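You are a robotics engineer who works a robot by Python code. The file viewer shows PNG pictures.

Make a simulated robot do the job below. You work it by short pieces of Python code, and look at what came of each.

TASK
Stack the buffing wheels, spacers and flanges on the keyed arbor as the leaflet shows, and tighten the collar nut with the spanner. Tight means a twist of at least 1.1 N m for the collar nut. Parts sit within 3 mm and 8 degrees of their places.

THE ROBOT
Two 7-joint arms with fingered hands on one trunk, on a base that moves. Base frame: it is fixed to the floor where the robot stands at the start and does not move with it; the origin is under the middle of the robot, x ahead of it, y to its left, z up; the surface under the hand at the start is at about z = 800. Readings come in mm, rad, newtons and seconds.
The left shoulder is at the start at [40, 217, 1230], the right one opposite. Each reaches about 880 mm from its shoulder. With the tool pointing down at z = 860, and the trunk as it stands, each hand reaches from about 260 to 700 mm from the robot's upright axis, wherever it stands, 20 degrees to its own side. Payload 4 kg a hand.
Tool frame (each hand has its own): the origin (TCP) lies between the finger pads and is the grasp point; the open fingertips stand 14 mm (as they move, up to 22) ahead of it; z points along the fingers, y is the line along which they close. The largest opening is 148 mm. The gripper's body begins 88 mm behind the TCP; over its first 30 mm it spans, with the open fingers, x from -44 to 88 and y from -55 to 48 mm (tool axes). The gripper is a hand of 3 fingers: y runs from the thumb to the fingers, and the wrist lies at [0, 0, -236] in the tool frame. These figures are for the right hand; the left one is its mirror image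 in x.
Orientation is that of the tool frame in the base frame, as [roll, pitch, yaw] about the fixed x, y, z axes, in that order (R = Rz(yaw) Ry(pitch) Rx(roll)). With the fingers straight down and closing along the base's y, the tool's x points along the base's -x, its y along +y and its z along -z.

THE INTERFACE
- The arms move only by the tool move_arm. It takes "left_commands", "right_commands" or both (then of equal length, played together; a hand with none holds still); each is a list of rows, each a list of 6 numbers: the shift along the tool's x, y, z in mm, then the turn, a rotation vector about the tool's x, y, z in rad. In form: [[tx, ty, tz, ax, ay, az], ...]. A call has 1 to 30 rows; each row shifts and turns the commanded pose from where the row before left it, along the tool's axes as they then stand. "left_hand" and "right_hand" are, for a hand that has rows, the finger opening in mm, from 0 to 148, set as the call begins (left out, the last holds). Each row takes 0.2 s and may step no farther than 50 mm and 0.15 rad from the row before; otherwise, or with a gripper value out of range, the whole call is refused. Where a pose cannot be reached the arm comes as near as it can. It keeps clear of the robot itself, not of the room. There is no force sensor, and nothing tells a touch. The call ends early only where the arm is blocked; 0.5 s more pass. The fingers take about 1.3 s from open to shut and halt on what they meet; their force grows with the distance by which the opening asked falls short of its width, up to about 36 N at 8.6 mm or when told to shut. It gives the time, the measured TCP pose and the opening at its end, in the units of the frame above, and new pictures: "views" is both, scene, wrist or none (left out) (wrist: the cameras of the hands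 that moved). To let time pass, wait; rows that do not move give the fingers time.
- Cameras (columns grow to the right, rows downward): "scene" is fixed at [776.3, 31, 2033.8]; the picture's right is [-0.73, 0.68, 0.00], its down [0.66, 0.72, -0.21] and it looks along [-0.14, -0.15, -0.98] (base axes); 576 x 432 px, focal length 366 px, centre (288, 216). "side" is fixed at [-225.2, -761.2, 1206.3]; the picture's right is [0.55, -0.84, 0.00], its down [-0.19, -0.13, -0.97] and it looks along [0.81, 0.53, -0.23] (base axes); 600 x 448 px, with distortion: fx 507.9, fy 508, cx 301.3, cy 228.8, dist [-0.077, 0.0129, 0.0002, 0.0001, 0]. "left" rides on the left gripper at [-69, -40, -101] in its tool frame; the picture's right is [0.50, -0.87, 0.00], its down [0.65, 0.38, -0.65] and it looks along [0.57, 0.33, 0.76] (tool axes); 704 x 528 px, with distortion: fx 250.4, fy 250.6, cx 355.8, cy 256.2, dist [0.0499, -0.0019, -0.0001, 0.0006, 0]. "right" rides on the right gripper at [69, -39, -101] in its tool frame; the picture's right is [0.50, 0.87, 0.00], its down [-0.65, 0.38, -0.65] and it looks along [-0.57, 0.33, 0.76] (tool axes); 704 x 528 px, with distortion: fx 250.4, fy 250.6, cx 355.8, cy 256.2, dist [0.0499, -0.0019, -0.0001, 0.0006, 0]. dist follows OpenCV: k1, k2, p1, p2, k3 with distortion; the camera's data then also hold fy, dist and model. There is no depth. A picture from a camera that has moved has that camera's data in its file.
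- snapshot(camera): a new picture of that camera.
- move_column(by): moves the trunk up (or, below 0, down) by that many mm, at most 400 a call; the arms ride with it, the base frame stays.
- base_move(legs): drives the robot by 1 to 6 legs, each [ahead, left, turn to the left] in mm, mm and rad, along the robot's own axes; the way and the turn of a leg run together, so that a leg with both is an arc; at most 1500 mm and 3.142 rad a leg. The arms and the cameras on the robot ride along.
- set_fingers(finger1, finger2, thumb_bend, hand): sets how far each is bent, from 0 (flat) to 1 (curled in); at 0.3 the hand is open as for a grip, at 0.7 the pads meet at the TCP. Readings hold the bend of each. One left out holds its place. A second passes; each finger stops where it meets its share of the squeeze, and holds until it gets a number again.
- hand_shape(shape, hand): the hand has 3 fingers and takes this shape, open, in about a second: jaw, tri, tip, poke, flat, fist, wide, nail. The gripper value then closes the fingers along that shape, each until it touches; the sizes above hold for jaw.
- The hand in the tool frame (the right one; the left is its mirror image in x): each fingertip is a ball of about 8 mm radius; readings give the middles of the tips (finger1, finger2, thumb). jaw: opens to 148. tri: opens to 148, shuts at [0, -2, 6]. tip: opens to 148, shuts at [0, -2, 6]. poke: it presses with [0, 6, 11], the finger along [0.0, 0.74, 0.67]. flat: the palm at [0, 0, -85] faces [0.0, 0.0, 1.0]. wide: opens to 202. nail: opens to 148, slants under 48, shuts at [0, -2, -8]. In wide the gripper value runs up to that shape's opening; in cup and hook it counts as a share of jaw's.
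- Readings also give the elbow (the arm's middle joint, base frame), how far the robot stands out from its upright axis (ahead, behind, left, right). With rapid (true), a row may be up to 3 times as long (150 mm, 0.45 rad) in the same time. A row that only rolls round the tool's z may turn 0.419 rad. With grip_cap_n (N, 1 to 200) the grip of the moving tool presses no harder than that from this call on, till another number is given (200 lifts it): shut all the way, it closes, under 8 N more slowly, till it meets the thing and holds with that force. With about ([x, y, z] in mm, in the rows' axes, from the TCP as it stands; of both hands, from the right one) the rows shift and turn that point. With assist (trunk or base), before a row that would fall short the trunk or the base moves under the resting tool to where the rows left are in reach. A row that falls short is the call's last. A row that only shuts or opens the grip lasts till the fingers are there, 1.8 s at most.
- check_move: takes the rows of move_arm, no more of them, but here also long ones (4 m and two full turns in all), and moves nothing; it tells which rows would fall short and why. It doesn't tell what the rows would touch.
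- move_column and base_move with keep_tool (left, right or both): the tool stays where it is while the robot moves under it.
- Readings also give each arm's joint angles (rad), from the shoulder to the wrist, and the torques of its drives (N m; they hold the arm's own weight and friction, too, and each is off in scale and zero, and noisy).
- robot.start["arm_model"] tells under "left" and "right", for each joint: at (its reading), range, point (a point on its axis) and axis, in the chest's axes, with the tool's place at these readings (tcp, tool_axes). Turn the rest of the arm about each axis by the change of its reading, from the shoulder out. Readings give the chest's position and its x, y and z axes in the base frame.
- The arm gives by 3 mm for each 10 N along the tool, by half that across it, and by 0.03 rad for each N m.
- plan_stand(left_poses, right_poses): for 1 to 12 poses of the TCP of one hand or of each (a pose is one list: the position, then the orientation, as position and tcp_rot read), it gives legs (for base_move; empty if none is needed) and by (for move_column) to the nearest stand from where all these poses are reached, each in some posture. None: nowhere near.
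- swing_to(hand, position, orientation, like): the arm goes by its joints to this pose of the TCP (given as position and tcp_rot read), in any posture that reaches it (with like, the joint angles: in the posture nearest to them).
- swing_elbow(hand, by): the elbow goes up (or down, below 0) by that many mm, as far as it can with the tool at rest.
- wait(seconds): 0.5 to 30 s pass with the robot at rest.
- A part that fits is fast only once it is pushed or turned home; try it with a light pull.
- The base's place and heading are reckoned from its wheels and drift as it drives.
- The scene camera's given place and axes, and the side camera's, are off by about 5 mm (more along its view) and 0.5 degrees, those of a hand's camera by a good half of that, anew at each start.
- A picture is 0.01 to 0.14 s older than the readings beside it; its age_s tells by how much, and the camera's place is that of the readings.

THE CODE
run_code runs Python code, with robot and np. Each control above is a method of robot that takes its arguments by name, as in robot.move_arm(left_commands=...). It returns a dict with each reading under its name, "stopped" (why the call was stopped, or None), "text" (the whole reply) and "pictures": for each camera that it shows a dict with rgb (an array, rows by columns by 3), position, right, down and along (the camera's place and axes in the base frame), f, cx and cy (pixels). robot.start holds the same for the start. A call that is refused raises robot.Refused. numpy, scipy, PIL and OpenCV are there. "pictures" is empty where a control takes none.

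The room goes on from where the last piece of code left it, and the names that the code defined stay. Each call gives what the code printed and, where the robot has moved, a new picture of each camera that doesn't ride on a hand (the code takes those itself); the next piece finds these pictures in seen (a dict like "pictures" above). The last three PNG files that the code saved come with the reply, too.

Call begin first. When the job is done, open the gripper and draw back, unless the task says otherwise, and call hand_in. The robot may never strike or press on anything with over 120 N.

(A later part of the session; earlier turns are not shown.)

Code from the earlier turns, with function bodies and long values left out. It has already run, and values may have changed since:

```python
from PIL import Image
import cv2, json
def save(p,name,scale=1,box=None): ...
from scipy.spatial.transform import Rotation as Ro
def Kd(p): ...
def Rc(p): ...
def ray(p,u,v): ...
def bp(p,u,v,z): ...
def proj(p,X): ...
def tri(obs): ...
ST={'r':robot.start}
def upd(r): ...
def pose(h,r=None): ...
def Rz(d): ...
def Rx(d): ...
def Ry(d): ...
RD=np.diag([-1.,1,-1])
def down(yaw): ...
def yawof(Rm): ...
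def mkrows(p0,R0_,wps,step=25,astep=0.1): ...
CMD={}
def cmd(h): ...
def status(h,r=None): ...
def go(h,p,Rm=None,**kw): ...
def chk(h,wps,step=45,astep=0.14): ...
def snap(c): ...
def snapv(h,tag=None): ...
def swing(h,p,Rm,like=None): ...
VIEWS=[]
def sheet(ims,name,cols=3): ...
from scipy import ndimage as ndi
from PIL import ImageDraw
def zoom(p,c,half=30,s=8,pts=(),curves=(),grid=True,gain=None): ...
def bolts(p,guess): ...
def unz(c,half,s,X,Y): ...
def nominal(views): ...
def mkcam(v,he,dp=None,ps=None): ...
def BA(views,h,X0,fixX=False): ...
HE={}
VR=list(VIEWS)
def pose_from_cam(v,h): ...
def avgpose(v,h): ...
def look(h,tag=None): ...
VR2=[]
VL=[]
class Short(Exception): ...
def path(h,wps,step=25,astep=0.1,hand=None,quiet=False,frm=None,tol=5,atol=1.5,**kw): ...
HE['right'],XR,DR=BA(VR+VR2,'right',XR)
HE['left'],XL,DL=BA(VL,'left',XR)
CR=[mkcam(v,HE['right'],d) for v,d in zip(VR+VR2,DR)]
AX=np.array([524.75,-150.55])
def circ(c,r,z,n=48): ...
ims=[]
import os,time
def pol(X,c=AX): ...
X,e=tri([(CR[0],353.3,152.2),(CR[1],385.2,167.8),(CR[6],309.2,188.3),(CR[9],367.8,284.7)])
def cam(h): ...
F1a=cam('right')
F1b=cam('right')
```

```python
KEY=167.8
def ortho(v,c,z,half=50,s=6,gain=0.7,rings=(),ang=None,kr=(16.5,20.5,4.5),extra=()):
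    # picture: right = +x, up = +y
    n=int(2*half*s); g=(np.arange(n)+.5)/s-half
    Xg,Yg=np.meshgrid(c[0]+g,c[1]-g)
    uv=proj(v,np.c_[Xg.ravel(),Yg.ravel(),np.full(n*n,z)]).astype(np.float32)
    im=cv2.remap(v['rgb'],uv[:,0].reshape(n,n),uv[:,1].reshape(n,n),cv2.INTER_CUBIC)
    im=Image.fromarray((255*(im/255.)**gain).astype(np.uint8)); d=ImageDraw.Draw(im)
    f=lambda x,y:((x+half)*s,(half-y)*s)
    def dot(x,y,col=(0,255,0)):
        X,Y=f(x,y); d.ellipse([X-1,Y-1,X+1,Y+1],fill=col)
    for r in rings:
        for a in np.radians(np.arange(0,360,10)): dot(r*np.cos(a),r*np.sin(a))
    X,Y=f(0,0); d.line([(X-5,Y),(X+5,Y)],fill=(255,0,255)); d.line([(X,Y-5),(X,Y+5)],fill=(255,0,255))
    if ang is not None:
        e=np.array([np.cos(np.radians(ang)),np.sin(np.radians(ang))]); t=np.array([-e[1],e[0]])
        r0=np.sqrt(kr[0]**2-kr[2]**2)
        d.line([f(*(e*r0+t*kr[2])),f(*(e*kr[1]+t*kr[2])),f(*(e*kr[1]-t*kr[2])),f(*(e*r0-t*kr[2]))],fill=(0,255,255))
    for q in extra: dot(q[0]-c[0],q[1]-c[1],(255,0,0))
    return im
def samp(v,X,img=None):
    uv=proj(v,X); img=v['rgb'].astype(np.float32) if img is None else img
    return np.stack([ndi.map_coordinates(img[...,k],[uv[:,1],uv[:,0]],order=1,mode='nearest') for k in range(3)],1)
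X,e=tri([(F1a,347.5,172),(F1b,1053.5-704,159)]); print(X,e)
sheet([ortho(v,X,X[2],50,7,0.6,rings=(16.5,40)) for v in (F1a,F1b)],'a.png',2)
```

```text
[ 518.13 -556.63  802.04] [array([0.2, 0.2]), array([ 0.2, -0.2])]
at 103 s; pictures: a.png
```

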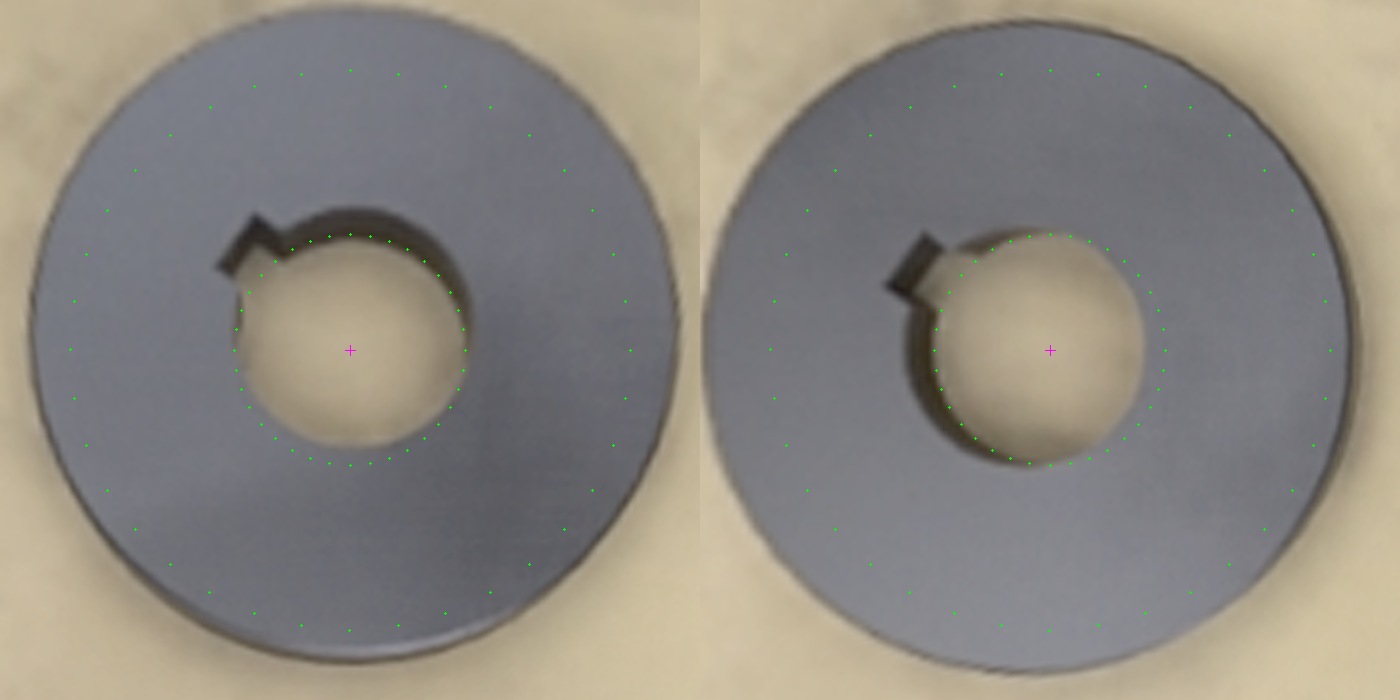

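```python
from scipy.optimize import minimize
def outline(c,z,ri,ro,ang,kw=4.6,kd=21,outer=True):
    P=[];N=[]
    for a in np.arange(22,339,4.):
        e=np.array([np.cos(np.radians(a+ang)),np.sin(np.radians(a+ang))]); P.append(e*ri);N.append(e)
    e=np.array([np.cos(np.radians(ang)),np.sin(np.radians(ang))]); t=np.array([-e[1],e[0]])
    for k in range(2):
        for r in np.linspace(ri+0.5,kd-0.8,6): P+= [e*r+t*kw,e*r-t*kw]; N+=[t,-t]
        for w in np.linspace(-kw+.8,kw-.8,8): P.append(e*kd+t*w);N.append(e)
    if outer:
        for a in np.arange(0,360,6.):
            e=np.array([np.cos(np.radians(a)),np.sin(np.radians(a))]); P.append(e*ro);N.append(e)
    P=np.array(P)+np.array(c[:2]);N=np.array(N)
    return np.c_[P,np.full(len(P),z)],np.c_[N,np.zeros(len(N))]
def fitring(views,c,z,ri,ro,ang,free='xyzioa',kw=4.6,kd=21,outer=True,ds=(1.0,0.5)):
    names='xyzioawd'; x0=np.array([c[0],c[1],z,ri,ro,ang,kw,kd],float); idx=[names.index(k) for k in free]
    sc_=np.array([1,1,2,.5,.5,3,.4,.5])
    imgs=[cv2.GaussianBlur((np.sqrt(v['rgb']/255.)).astype(np.float32),(0,0),0.6) for v in views]
    for dd in ds:
        def f(y):
            x=x0.copy(); x[idx]+=y*sc_[idx]
            P,N=outline(x[:2],*x[2:],outer=outer)
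            return -sum(np.mean(np.linalg.norm(samp(v,P+N*dd,im)-samp(v,P-N*dd,im),axis=1)**0.7) for v,im in zip(views,imgs))
        n=len(idx)
        s=minimize(f,np.zeros(n),method='Nelder-Mead',options=dict(initial_simplex=np.r_[np.zeros((1,n)),np.eye(n)*dd],xatol=0.01,fatol=1e-5,maxiter=1500))
        x0[idx]+=s.x*sc_[idx]
    return x0
def showring(views,x,name='a.png',half=30,s=10,gain=0.6):
    sheet([ortho(v,x[:2],x[2],half,s,gain,rings=(x[3],x[4]),ang=x[5],kr=(x[3],x[7],x[6])) for v in views],name,min(len(views),int(1600//(2*half*s))))
x=fitring([F1a,F1b],(518.2,-556.6),810,16.5,45,143,free='xyzioawd'); print(x); F1=x
showring([F1a,F1b],x,half=50,s=7)
```

```text
[ 518.11 -556.81  810.31   16.44   44.98  143.63    4.56   20.32]
at 103 s; pictures: a.png
```

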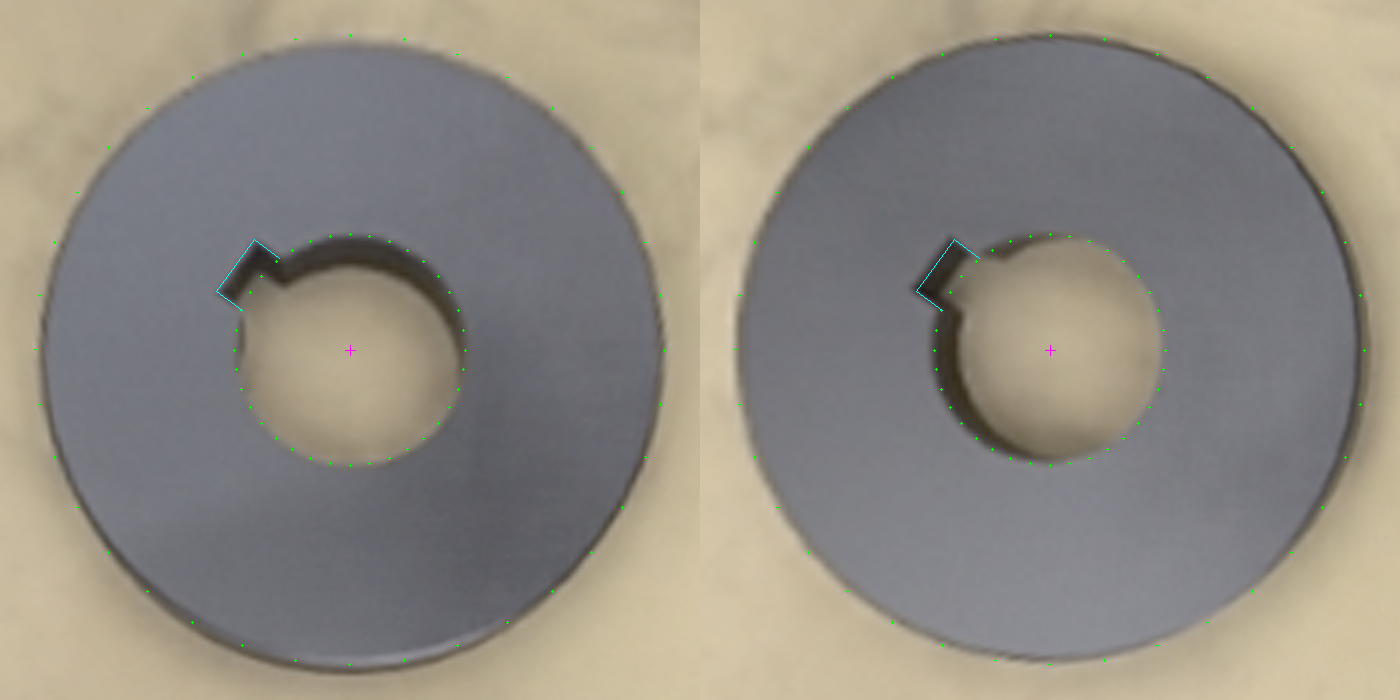

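```python
Z6=[0,0,0,0,0,0]
def grip(h,w,cap=None,n=1):
    kw={} if cap is None else dict(grip_cap_n=cap)
    r=upd(robot.move_arm(**{h+'_commands':[Z6]*n,h+'_hand':float(w)},**kw))
    print('grip',w,'->',r[h+'_grip_width'],r[h+'_fingertips'],r[h+'_bend'],r['stopped']); return r
r=upd(robot.hand_shape(shape='tri',hand='right'))
for w in (120,104,90,70,56,40,24): grip('right',w)
save(snap('right'),'a.png',1.5)
grip('right',104);
```

```text
grip 120 -> 117.9 [[58.8, 34.1, 5.9], [-57.8, 34.7, 6.1], [-0.2, -68.1, 5.7]] [0.38, 0.38, 0.39] None
grip 104 -> 101.9 [[52.7, 30.8, 6.0], [-51.9, 30.0, 6.0], [0.0, -60.9, 6.0]] [0.42, 0.42, 0.43] None
grip 90 -> 90.1 [[44.5, 27.1, 5.3], [-45.0, 26.7, 6.2], [-0.1, -53.5, 6.2]] [0.46, 0.46, 0.46] None
grip 70 -> 69.8 [[36.6, 21.2, 5.9], [-36.7, 22.5, 5.8], [-0.7, -43.1, 5.9]] [0.51, 0.51, 0.51] None
grip 56 -> 55.0 [[30.2, 17.4, 5.9], [-31.0, 18.3, 6.1], [0.0, -37.0, 6.2]] [0.55, 0.55, 0.55] None
grip 40 -> 39.4 [[22.7, 14.0, 6.0], [-23.5, 13.5, 6.7], [0.7, -27.7, 5.7]] [0.6, 0.59, 0.59] None
grip 24 -> 23.1 [[15.0, 9.3, 5.4], [-14.6, 9.3, 5.1], [-0.2, -19.1, 6.7]] [0.65, 0.65, 0.64] None
grip 104 -> 101.4 [[52.6, 29.8, 6.2], [-51.8, 30.0, 6.3], [0.6, -58.9, 6.5]] [0.42, 0.42, 0.43] None
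at 114 s; pictures: scene, side, a.png
```

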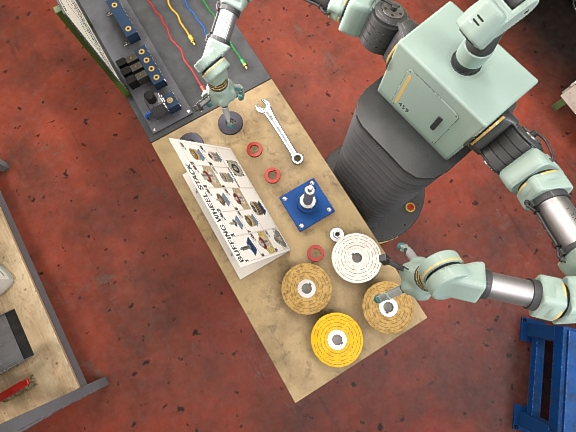

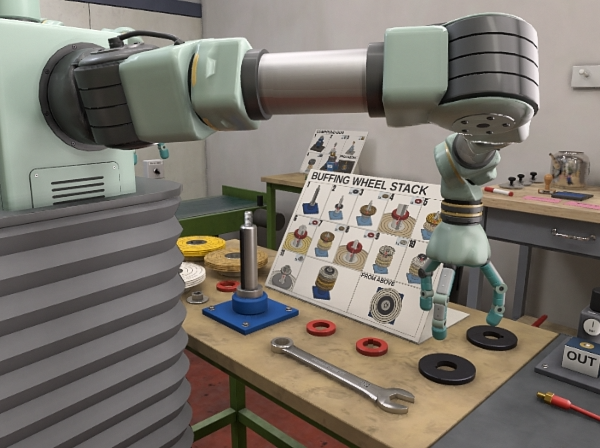

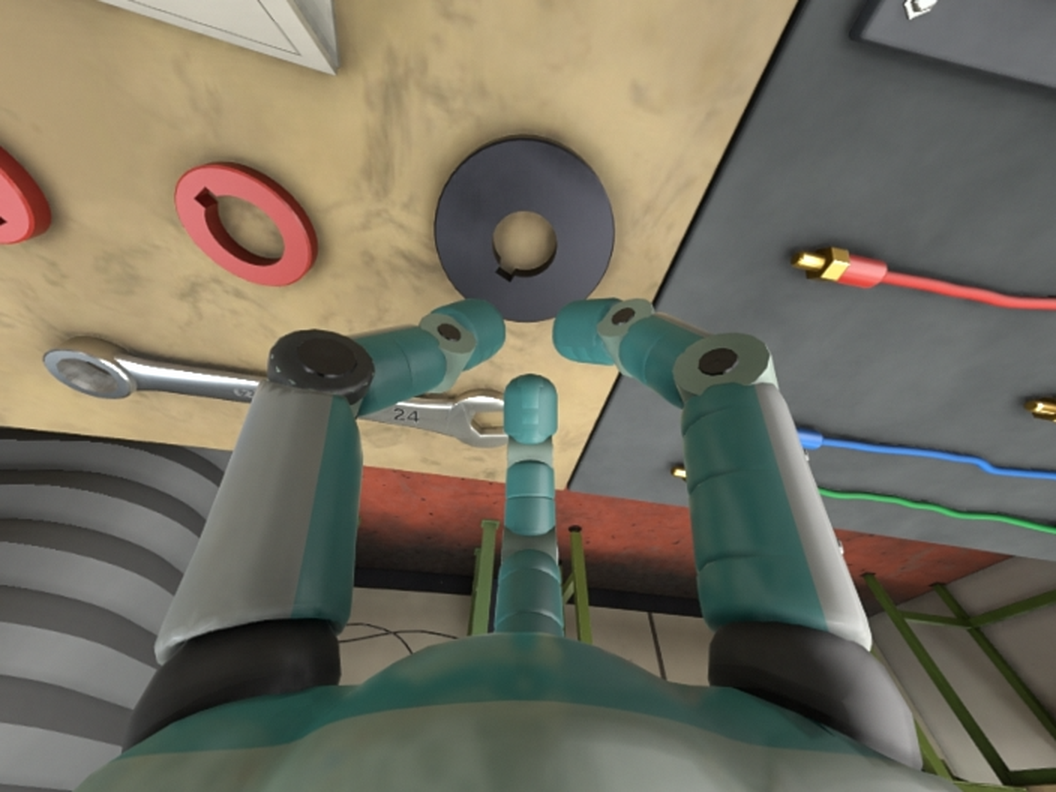

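```python
_path=path
def path(h,wps,sync=0.0,**kw):
    import io,contextlib
    buf=io.StringIO()
    try:
        with contextlib.redirect_stdout(buf): r=_path(h,wps,**kw)
    finally:
        for l in buf.getvalue().splitlines():
            if 'joints allow a turn' in l and l.count("', '")+l.count('", ')==0: continue
            print(l)
    if sync:
        p,Rm=CMD[h]; pm,Rmm=pose(h)
        CMD[h]=(p+sync*(pm-p),Ro.from_rotvec(sync*Ro.from_matrix(Rmm@Rm.T).as_rotvec()).as_matrix()@Rm)
    return r
def mv(h,p,Rm=None,**kw):
    kw.setdefault('sync',0.4); return go(h,p,Rm,**kw)
mv('right',[518.1,-556.8,860],down(66),step=35,astep=0.14)
mv('right',[518.1,-556.8,830],down(66))
v=cam('right'); x=fitring([v],F1[:2],F1[2],F1[3],F1[4],F1[5],free='xya',kd=20.3); print(x)
for z in (818,815,813,811.5):
    r=go('right',[518.1,-556.8,z],down(66),step=6,quiet=True); print(z,r['right_position'],r['right_joint torques'],r['right_fingertips'])
save(snap('right'),'a.png',1.5)
```

```text
right t=116.4 p=[ 519.1 -556.5  859.4] yaw=65.9 tilt=0.1 w=101.5 q=[1.597, 1.246, -2.026, 1.714, -2.007, 1.344, 0.473] stop=None
   err [ 1.   0.3 -0.6] [ 0.14  0.04 -0.13]
right t=117.4 p=[ 518.  -556.8  829.5] yaw=65.8 tilt=0.1 w=101.5 q=[1.534, 1.215, -2.053, 1.676, -1.991, 1.241, 0.515] stop=None
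   err [-0.1  0.  -0.5] [-0.09 -0.06 -0.19]
[ 517.81 -557.4   810.31   16.44   44.98  142.94    4.6    20.3 ]
818 [517.6, -554.6, 817.7] [13.61, 2.16, 5.14, -0.14, -0.17, 0.03, -0.04] [[52.6, 29.8, 6.2], [-51.8, 30.0, 6.3], [-0.1, -60.6, 6.1]]
815 [517.5, -557.1, 815.6] [13.13, 1.79, 5.0, 0.13, -0.15, 0.03, 0.09] [[52.6, 29.8, 6.2], [-51.8, 30.0, 6.3], [-0.1, -60.6, 6.1]]
813 [517.6, -556.9, 814.5] [12.34, 1.23, 4.82, 0.13, -0.07, 0.11, -0.02] [[52.6, 29.8, 6.2], [-50.5, 29.8, 5.5], [-0.1, -60.6, 6.1]]
811.5 [517.8, -557.1, 814.2] [11.23, 1.66, 3.6, 0.06, -0.09, 0.03, -0.05] [[52.6, 29.8, 6.2], [-51.9, 30.3, 6.1], [-0.1, -58.6, 5.9]]
at 121 s; pictures: scene, side, a.png
```

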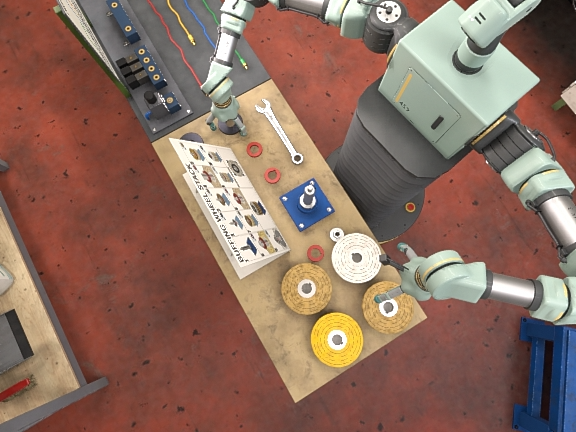

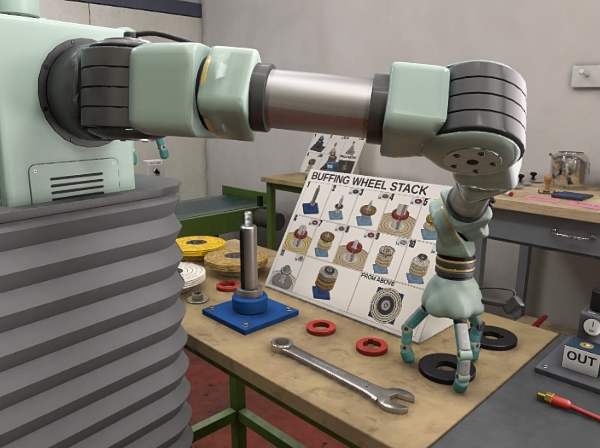

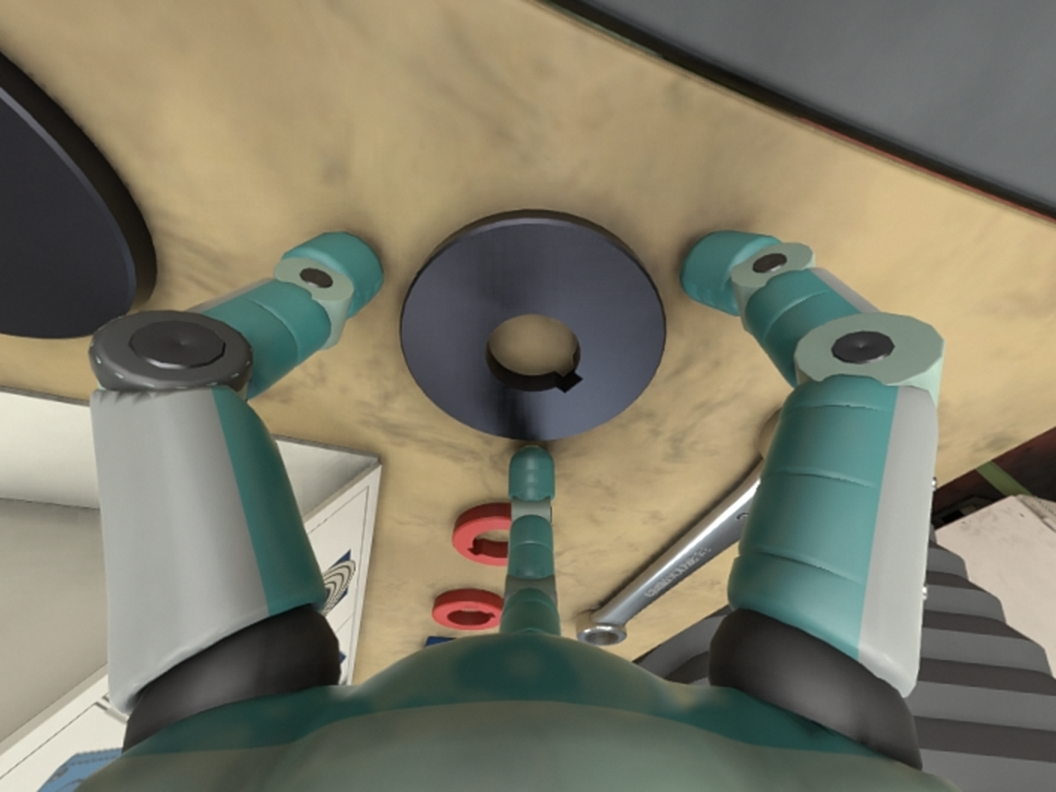

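```python
go('right',[518.0,-557.0,814.4],down(66),step=6)
grip('right',0,cap=20); 
upd(robot.wait(seconds=0.5))
go('right',[518.0,-557.0,850],down(66),step=6)
def toolcam(v,h):
    # the picture in the tool's own frame, flipped so that z is up (as with the tool at yaw 0 at the origin)
    return mkcam(v,HE[h],ps=(np.zeros(3),RD))
v=look('right'); T=toolcam(v,'right')
x=fitring([T],(0,0),-4,16.45,45,143.3-66,free='xyza',kd=20.3); print(x,ST['r']['right_grip_width'],ST['r']['right_fingertips'])
showring([T],x,half=55,s=8)
```

```text
right t=121.2 p=[ 518.8 -557.8  813.8] yaw=65.9 tilt=0.1 w=103.6 q=[1.489, 1.197, -2.046, 1.646, -1.983, 1.199, 0.522] stop=None
   err [ 0.8 -0.8 -0.6] [ 0.09 -0.08 -0.08]
grip 0 -> 82.2 [[42.3, 25.0, 5.5], [-41.6, 25.0, 6.1], [0.6, -49.6, 6.5]] [0.47, 0.48, 0.47] None
right t=125.0 p=[ 516.7 -557.8  849.3] yaw=65.9 tilt=0.1 w=82.2 q=[1.573, 1.239, -2.035, 1.705, -2.009, 1.306, 0.492] stop=None
   err [-1.3 -0.8 -0.7] [-0.06 -0.14 -0.08]
[-0.46  0.31 -4.93 16.45 45.   77.18  4.6  20.3 ] 82.1 [[42.3, 25.0, 5.5], [-41.6, 25.0, 6.1], [0.6, -49.6, 6.5]]
at 125 s; pictures: scene, side, a.png
```

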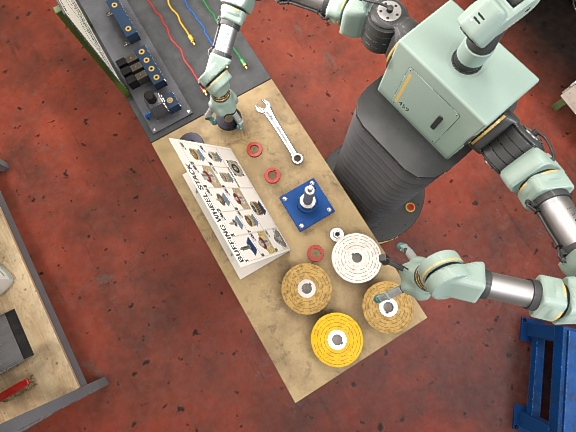

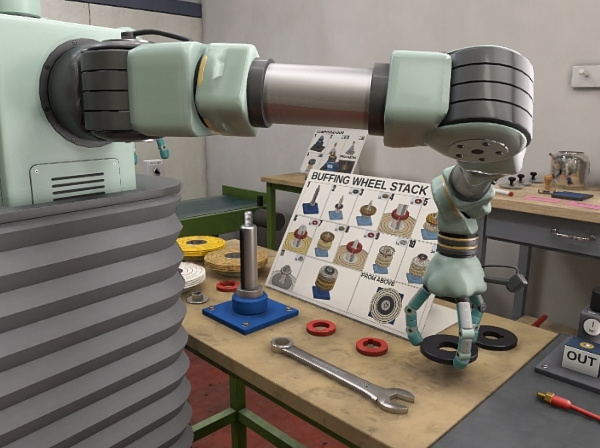

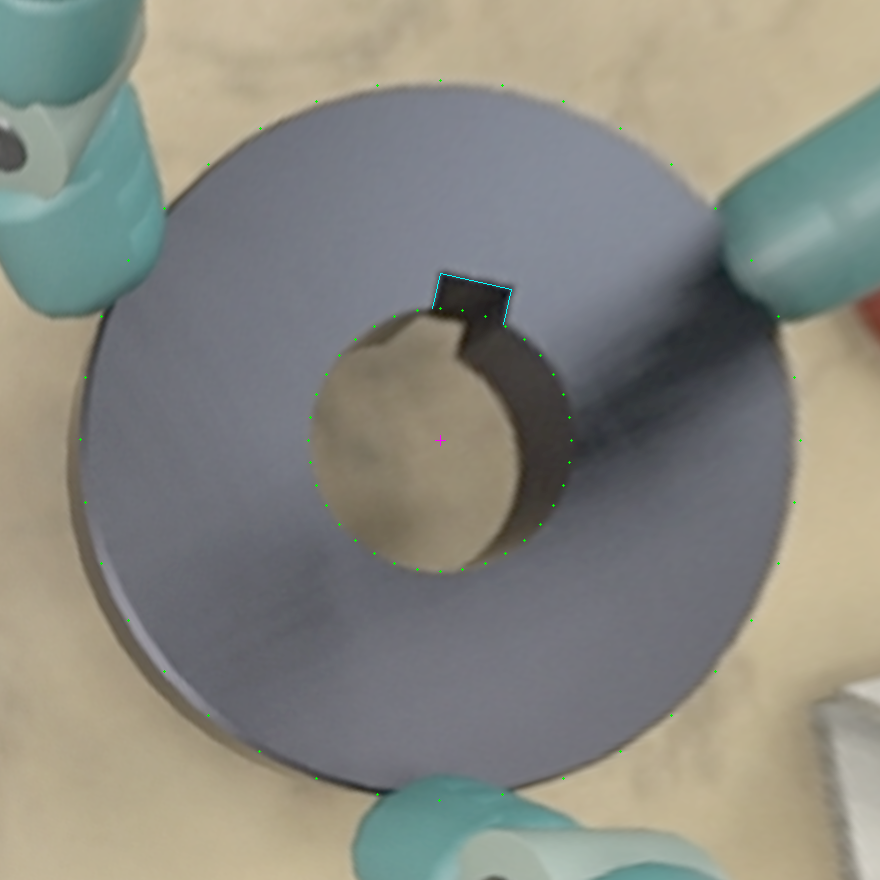

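```python
HOLD=x.copy()
def target(hold,z,dyaw=0,dxy=(0,0)):
    psi=KEY-hold[5]+dyaw
    off=Rz(psi)[:2,:2]@hold[:2]
    return np.r_[AX-off+np.array(dxy),z],down(psi)
mv('right',[518,-557,1060],down(75),step=20)
mv('right',*target(HOLD,1060),step=20)
mv('right',*target(HOLD,1035),step=10)
mv('right',*target(HOLD,1019),step=6)
v=look('right'); T=toolcam(v,'right')
x=fitring([T],HOLD[:2],HOLD[2],16.45,45,HOLD[5],free='xyza',kd=20.3); print(x)
P=v['pose'][0]; print(v['pose'][0],yawof(v['pose'][1]))
ortho(T,HOLD[:2],1013.8-P[2],25,16,0.8,rings=(6.5,8,16.45),ang=HOLD[5],kr=(16.45,20.3,4.6)).save('a.png')
```

```text
right t=128.2 p=[ 518.4 -557.2 1060.8] yaw=74.8 tilt=0.2 w=82.1 q=[2.063, 1.292, -1.965, 1.768, -2.079, 1.983, 0.019] stop=None
   err [ 0.4 -0.2  0.8] [ 0.2   0.1  -0.19]
right t=133.7 p=[ 523.2 -149.5 1059.4] yaw=90.6 tilt=0.1 w=82.1 q=[1.826, 0.414, -1.66, 2.016, -1.916, 1.794, 0.963] stop=None
   err [-1.85  0.59 -0.6 ] [-0.06 -0.03 -0.06]
right t=134.7 p=[ 522.  -149.3 1035.4] yaw=90.7 tilt=0.1 w=82.1 q=[1.78, 0.414, -1.686, 2.026, -1.96, 1.761, 0.99] stop=None
   err [-3.05  0.79  0.4 ] [-0.06 -0.03  0.06]
right t=135.6 p=[ 525.9 -149.  1018.2] yaw=90.6 tilt=0.1 w=82.1 q=[1.751, 0.412, -1.703, 2.023, -1.988, 1.742, 0.998] stop=None
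   err [ 0.85  1.09 -0.8 ] [-0.06 -0.03 -0.06]
[-0.65 -0.04 -4.83 16.45 45.   77.71  4.6  20.3 ]
[ 525.41 -149.15 1018.29] 90.57610305843136
at 136 s; pictures: scene, side, a.png
```

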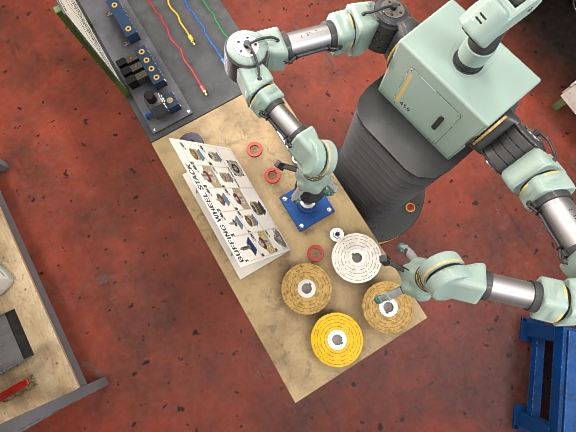

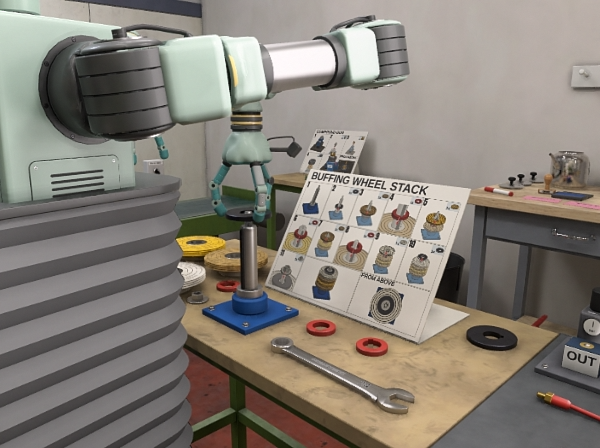

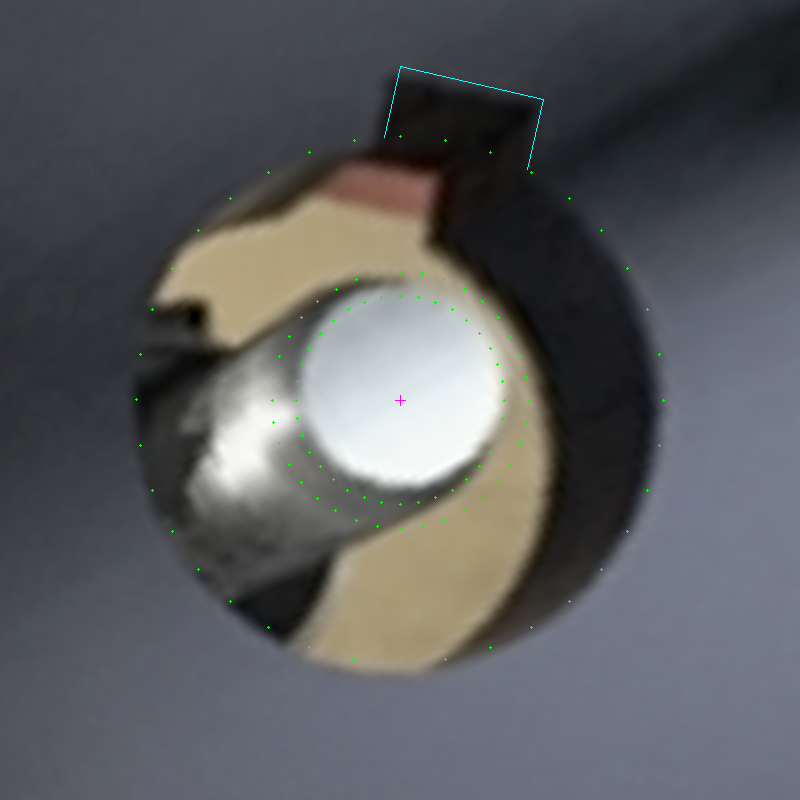

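```python
def fitcirc(views,c,z,r,free='xy',ds=(1.2,0.5),arc=(0,360)):
    names='xyzr'; x0=np.array([c[0],c[1],z,r],float); idx=[names.index(k) for k in free]
    imgs=[cv2.GaussianBlur((np.sqrt(v['rgb']/255.)).astype(np.float32),(0,0),0.6) for v in views]
    a=np.radians(np.arange(arc[0],arc[1],5.)); N=np.c_[np.cos(a),np.sin(a),0*a]
    for dd in ds:
        def f(y):
            x=x0.copy(); x[idx]+=y; P=x[:3]+N*x[3]
            return -sum(np.mean(np.linalg.norm(samp(v,P+N*dd,im)-samp(v,P-N*dd,im),axis=1)**0.5) for v,im in zip(views,imgs))
        n=len(idx)
        s=minimize(f,np.zeros(n),method='Nelder-Mead',options=dict(initial_simplex=np.r_[np.zeros((1,n)),np.eye(n)*dd],xatol=0.01,fatol=1e-5))
        x0[idx]+=s.x
    return x0
def studcheck(h,hold,name='a.png',outer=True):
    v=look(h); T=toolcam(v,h); P,Rm=v['pose']
    x=fitring([T],hold[:2],hold[2],hold[3],hold[4],hold[5],free='xya',kw=hold[6],kd=hold[7],outer=outer,ds=(0.6,0.4))
    zs=1013.8-P[2]; c0=(Rz(-yawof(Rm))[:2,:2]@(AX-P[:2]))
    s=fitcirc([T],c0,zs,6.3)
    d=Rz(yawof(Rm))[:2,:2]@(s[:2]-x[:2])
    print('pose',P,round(yawof(Rm),1),'hold',x[[0,1,2,5]],'stud',s[:3],'move by',d,'keyway',round(x[5]+yawof(Rm),1))
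    ortho(T,x[:2],x[2],25,12,0.7,rings=(x[3],),ang=x[5],kr=(x[3],x[7],x[6]),extra=circ(s,6.3,0,24)).save(name)
    return d,x
def rel(h,d,dyaw=0,**kw):
    p,Rm=cmd(h); return go(h,p+np.array(d,float),Rz(dyaw)@Rm,**kw)
rel('right',[-1.4,0.4,0])
d,x=studcheck('right',HOLD)
```

```text
right t=136.7 p=[ 524.7 -150.1 1017.8] yaw=90.7 tilt=0.1 w=82.1 q=[1.752, 0.414, -1.702, 2.03, -1.988, 1.742, 1.004] stop=None
   err [ 0.71 -0.85 -0.88] [-0.03 -0.02  0.08]
pose [ 524.83 -149.71 1018.39] 90.5 hold [-0.6  -0.03 -4.93 77.81] stud [-0.06 -0.36 -4.59] move by [0.33 0.53] keyway 168.3
at 137 s; pictures: scene, side, a.png
```

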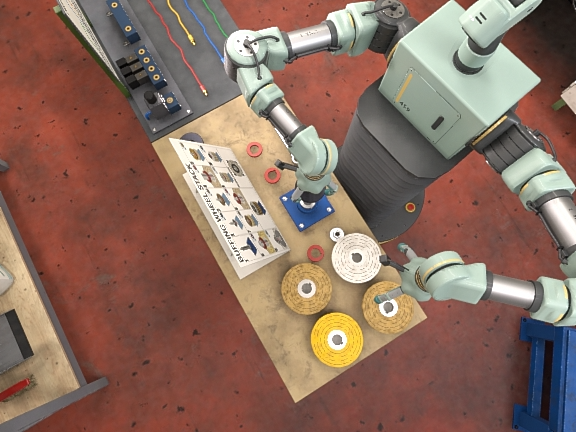

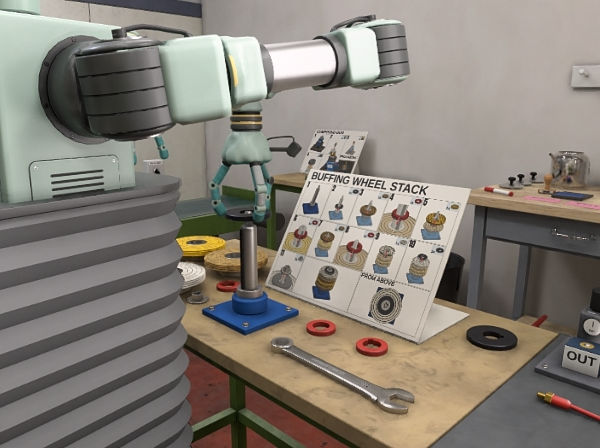

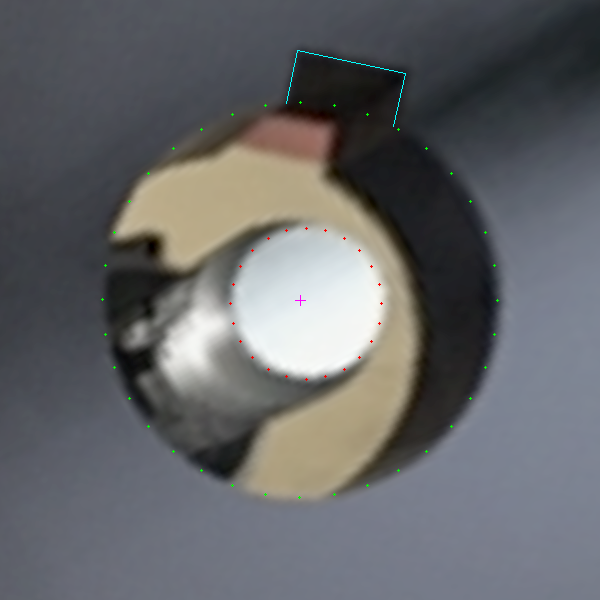

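```python
rel('right',[0.2,0.3,0],-0.3,quiet=True)
def descend(h,zs,hold,lim=2.2,outer=True,step=6):
    for z in zs:
        p,Rm=cmd(h); r=go(h,[p[0],p[1],z],Rm,step=step,quiet=True)
        v=snapv(h); v['pose']=avgpose(v,h); T=toolcam(v,h); VIEWS.pop()
        x=fitring([T],hold[:2],hold[2],hold[3],hold[4],hold[5],free='xya',kw=hold[6],kd=hold[7],outer=outer,ds=(0.7,0.4))
        e=v['pose'][0]-CMD[h][0]; sh=x[:2]-hold[:2]
        print(z,'err',e,'shift',sh,round(x[5]-hold[5],1),'tq',r[h+'_joint torques'][:4],r[h+'_grip_width'])
        if e[2]>lim or np.linalg.norm(sh)>1.2: print('HALT'); return False,T
    return True,T
HOLD=x.copy()
ok,T=descend('right',[1007,1003,1000,997,994,991,988,984,978],HOLD)
showring([T],HOLD,half=55,s=7)
```

```text
1007 err [ 0.59 -0.51  0.73] shift [-0.06 -0.09] -0.3 tq [20.14, 0.8, 6.49, -0.58] 82.1
1003 err [0.96 0.27 0.54] shift [-0.09 -0.07] -0.5 tq [20.21, 1.46, 6.4, -0.04] 82.1
1000 err [ 1.82 -0.37 -0.13] shift [-0.21 -0.1 ] 0.1 tq [20.32, 0.78, 6.74, -0.06] 82.1
997 err [ 0.38 -0.41  0.78] shift [-0.26 -0.02] 0.3 tq [20.04, 0.35, 6.95, -0.87] 82.1
994 err [ 0.64 -0.5   0.42] shift [-0.26 -0.11] 0.0 tq [19.81, 1.27, 6.92, 0.05] 82.1
991 err [ 0.81 -0.94  0.16] shift [-0.23 -0.14] 0.0 tq [19.99, 1.61, 6.96, -0.52] 82.1
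988 err [ 1.34 -1.03 -0.09] shift [-0.04 -0.17] 0.3 tq [20.87, 0.61, 6.81, -0.5] 82.2
984 err [ 1.48 -0.73 -0.25] shift [-0.27 -0.07] 0.0 tq [19.87, 0.3, 7.11, 0.21] 82.1
978 err [ 0.93 -0.74  0.94] shift [-0.35 -0.15] 6.7 tq [20.2, 0.32, 7.3, -0.26] 82.1
at 144 s; pictures: scene, side, a.png
```

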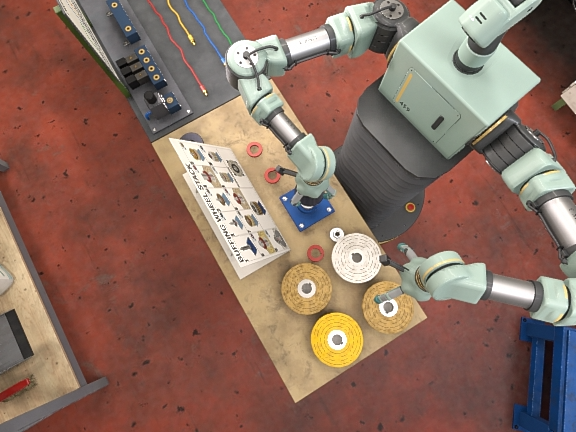

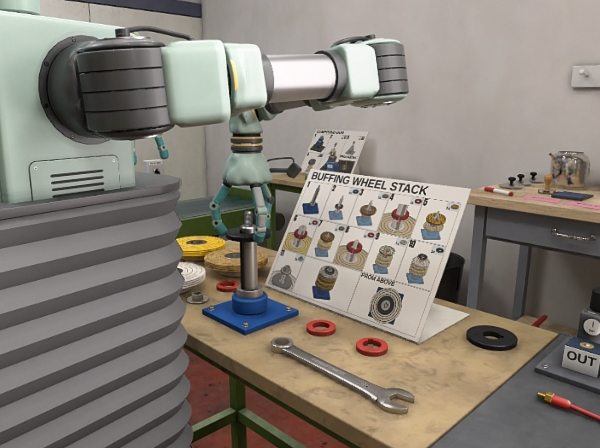

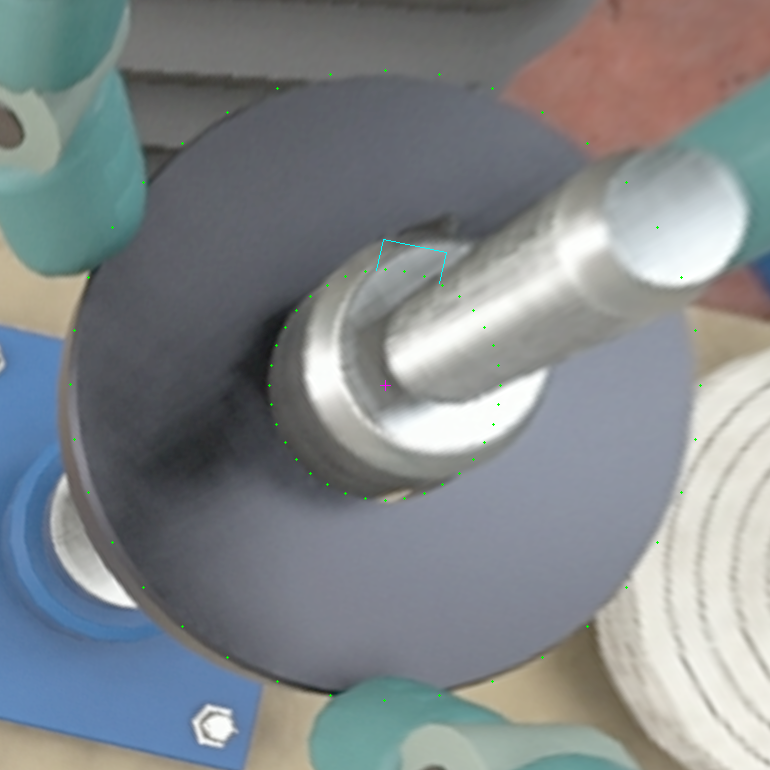

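```python
ok,T=descend('right',[965,950,940,935],HOLD,step=8)
if ok:
    grip('right',112); upd(robot.wait(seconds=0.7))
    v=cam('right'); save(v,'a.png',1.5)
```

```text
965 err [ 0.77 -0.79  1.33] shift [-0.31 -0.22] -1.1 tq [19.74, 0.56, 6.92, -0.33] 82.2
950 err [ 1.14 -0.93  0.53] shift [-0.24 -0.1 ] -15.2 tq [20.58, 1.21, 7.06, 0.89] 82.2
940 err [ 0.94 -0.91  0.62] shift [-0.27 -0.23] 19.2 tq [20.16, 1.41, 6.88, 0.83] 82.2
935 err [-0.18 -0.97  0.88] shift [-0.26 -0.31] 6.8 tq [20.16, 0.46, 6.93, 0.33] 82.2
grip 112 -> 109.7 [[55.1, 31.6, 5.8], [-55.2, 31.7, 5.4], [0.1, -64.2, 6.2]] [0.4, 0.4, 0.41] None
at 150 s; pictures: scene, side, a.png
```

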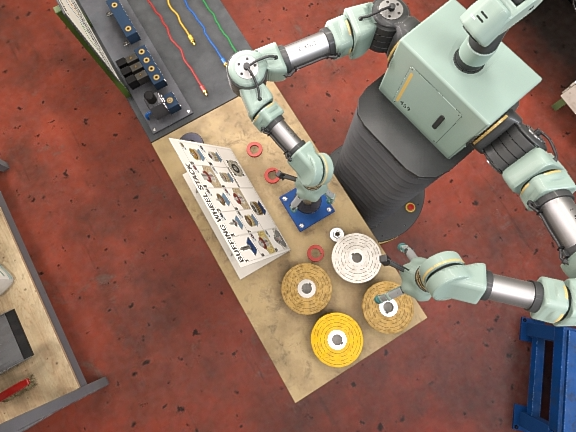

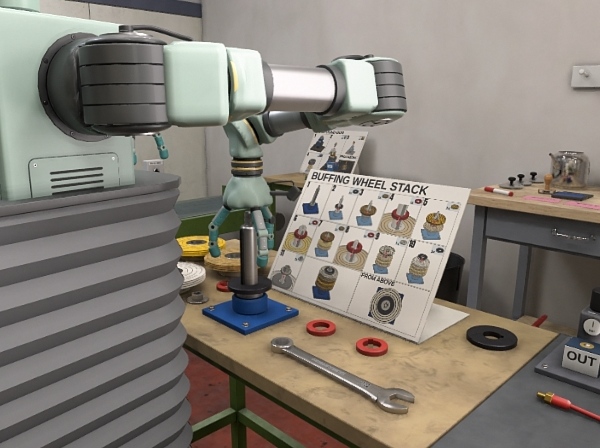

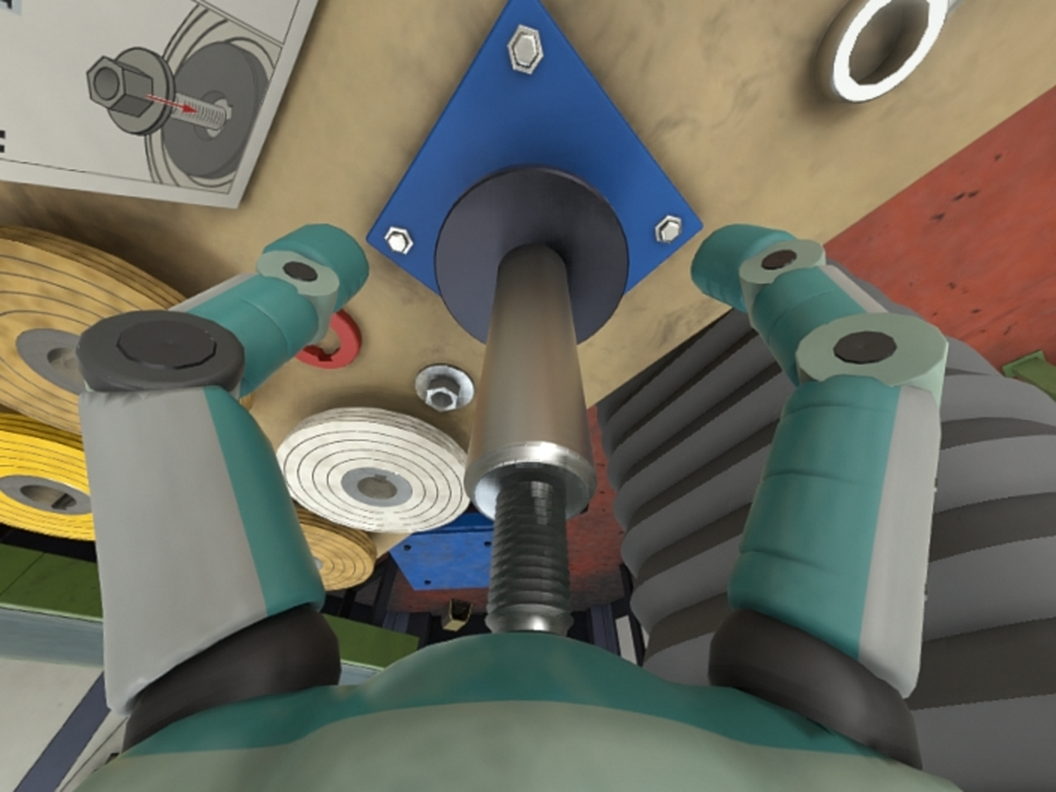

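```python
print(fitcirc([v],AX,870,44.5,free='xyz'))
rel('right',[0,0,125],step=20,quiet=True)
mv('right',[500,-400,1060],down(90),step=35,quiet=True)
upd(robot.hand_shape(shape='wide',hand='left'))
WV={}
WP=dict(white=(535,97),br1=(719,55),br2=(571,272),yel=(758,236))
for n in ('br2','yel','br1','white'):
    WV[n]=[]
    for y in (-20,-110) if n in('br2','br1') else (-110,-20):
        mv('left',[*WP[n],950],down(y),step=35,astep=0.14); WV[n].append(cam('left'))
sheet([ortho(v,WP[n],838,95,2,0.9) for k in (0,1) for n in WV for v in [WV[n][k]]],'a.png',4)
sheet([ortho(v,WP[n],838,38,5,0.9) for k in (0,1) for n in WV for v in [WV[n][k]]],'b.png',4)
```

```text
[ 524.42 -151.42  871.82   44.5 ]
left t=157.5 p=[569.8 272.8 951.7] yaw=-19.9 tilt=0.3 w=201.8 q=[1.923, 1.094, -2.189, 1.937, -1.95, 1.466, -1.506] stop=None
   err [-1.2  0.8  1.7] [0.18 0.24 0.14]
left t=161.1 p=[570.  268.8 950.3] yaw=-110.0 tilt=0.2 w=201.8 q=[2.133, 0.984, -2.513, 1.939, -1.772, 1.229, -3.007] stop=None
   err [-1.  -3.2  0.3] [ 0.18  0.15 -0.04]
left t=162.4 p=[578.7 268.7 951.7] yaw=-109.9 tilt=0.2 w=201.8 q=[2.145, 0.937, -2.555, 1.904, -1.712, 1.18, -3.014] stop=None
   err [-179.3   32.7    1.7] [0.18 0.15 0.07]
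Traceback (most recent call last):
  File "code22", line 17, in mv
    kw.setdefault('sync',0.4); return go(h,p,Rm,**kw)
                                      ~~^^^^^^^^^^^^^
  File "code3", line 51, in go
    def go(h,p,Rm=None,**kw): return path(h,[(p,Rm)],**kw)
                                     ~~~~^^^^^^^^^^^^^^^^^
  File "code22", line 7, in path
    with contextlib.redirect_stdout(buf): r=_path(h,wps,**kw)
                                            ~~~~~^^^^^^^^^^^^
  File "code15", line 17, in path
    status(h); print('   err',e,ea); CMD.pop(h,None); ST['lastcmd']=(p,Rm); raise Short(str(r['stopped']))
                                                                            ^^^^^^^^^^^^^^^^^^^^^^^^^^^^^^
Short: None
at 162 s; pictures: scene, side
```

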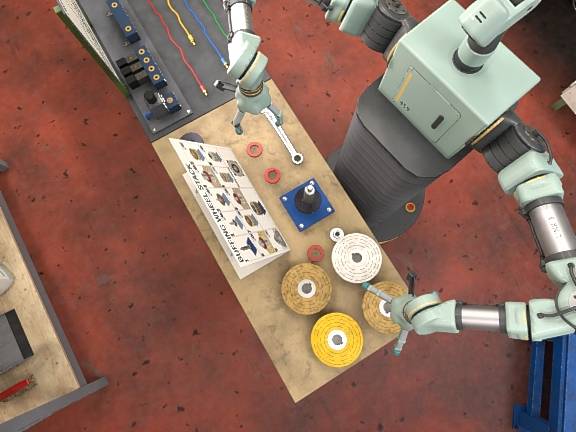

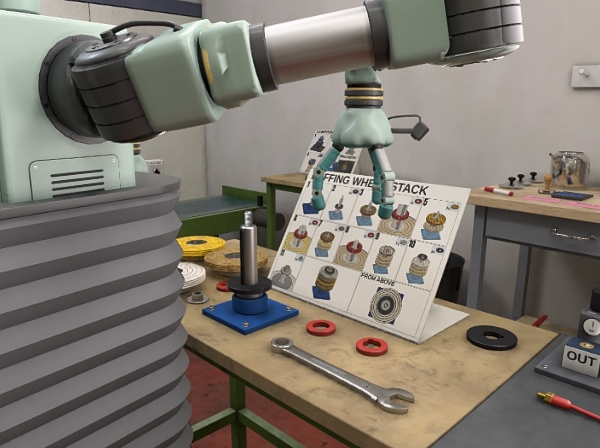

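```python
upd(robot.hand_shape(shape='jaw',hand='left'))
for n in ('yel','br1','white'):
    WV[n]=[]
    for y in (-20,80) if n in('yel','white') else (80,-20):
        mv('left',[*WP[n],950],down(y),step=35,astep=0.14); WV[n].append(cam('left'))
sheet([ortho(v,WP[n],838,95,2,0.9) for k in (0,1) for n in WV for v in [WV[n][k]]],'a.png',4)
sheet([ortho(v,WP[n],838,38,5,0.9) for k in (0,1) for n in WV for v in [WV[n][k]]],'b.png',4)
save(WV['white'][1],'c.png',1.5)
```

```text
left t=166.3 p=[758.7 236.4 950.8] yaw=-19.6 tilt=0.2 w=146.1 q=[1.716, 0.59, -2.1, 1.005, -1.656, 1.499, -1.972] stop=None
   err [0.7 0.4 0.8] [0.16 0.   0.37]
left t=170.6 p=[758.4 235.7 951.5] yaw=79.7 tilt=0.3 w=146.1 q=[1.698, 0.6, -2.047, 1.011, -1.707, 1.527, -0.237] stop=None
   err [ 0.4 -0.3  1.5] [ 0.07 -0.28 -0.27]
left t=172.9 p=[720.1  55.1 949.6] yaw=80.0 tilt=0.4 w=146.1 q=[1.707, 0.391, -2.009, 1.283, -1.765, 1.473, 0.278] stop=None
   err [ 1.1  0.1 -0.4] [ 0.32 -0.15  0.02]
left t=176.6 p=[718.6  55.6 950.4] yaw=-19.9 tilt=0.3 w=146.1 q=[1.737, 0.382, -2.066, 1.286, -1.7, 1.426, -1.461] stop=None
   err [-0.4  0.6  0.4] [ 0.23 -0.14  0.14]
left t=178.8 p=[535.7  98.9 949.7] yaw=-19.9 tilt=0.2 w=146.1 q=[1.845, 0.71, -2.119, 2.149, -1.981, 1.356, -0.864] stop=None
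   err [ 0.7  1.9 -0.3] [-0.16 -0.18  0.08]
left t=182.5 p=[535.6  96.5 948.7] yaw=79.8 tilt=0.4 w=146.1 q=[1.669, 0.763, -1.883, 2.152, -2.126, 1.581, 0.792] stop=None
   err [ 0.6 -0.5 -1.3] [ 0.1  -0.4  -0.15]
at 183 s; pictures: scene, side, a.png, b.png, c.png
```

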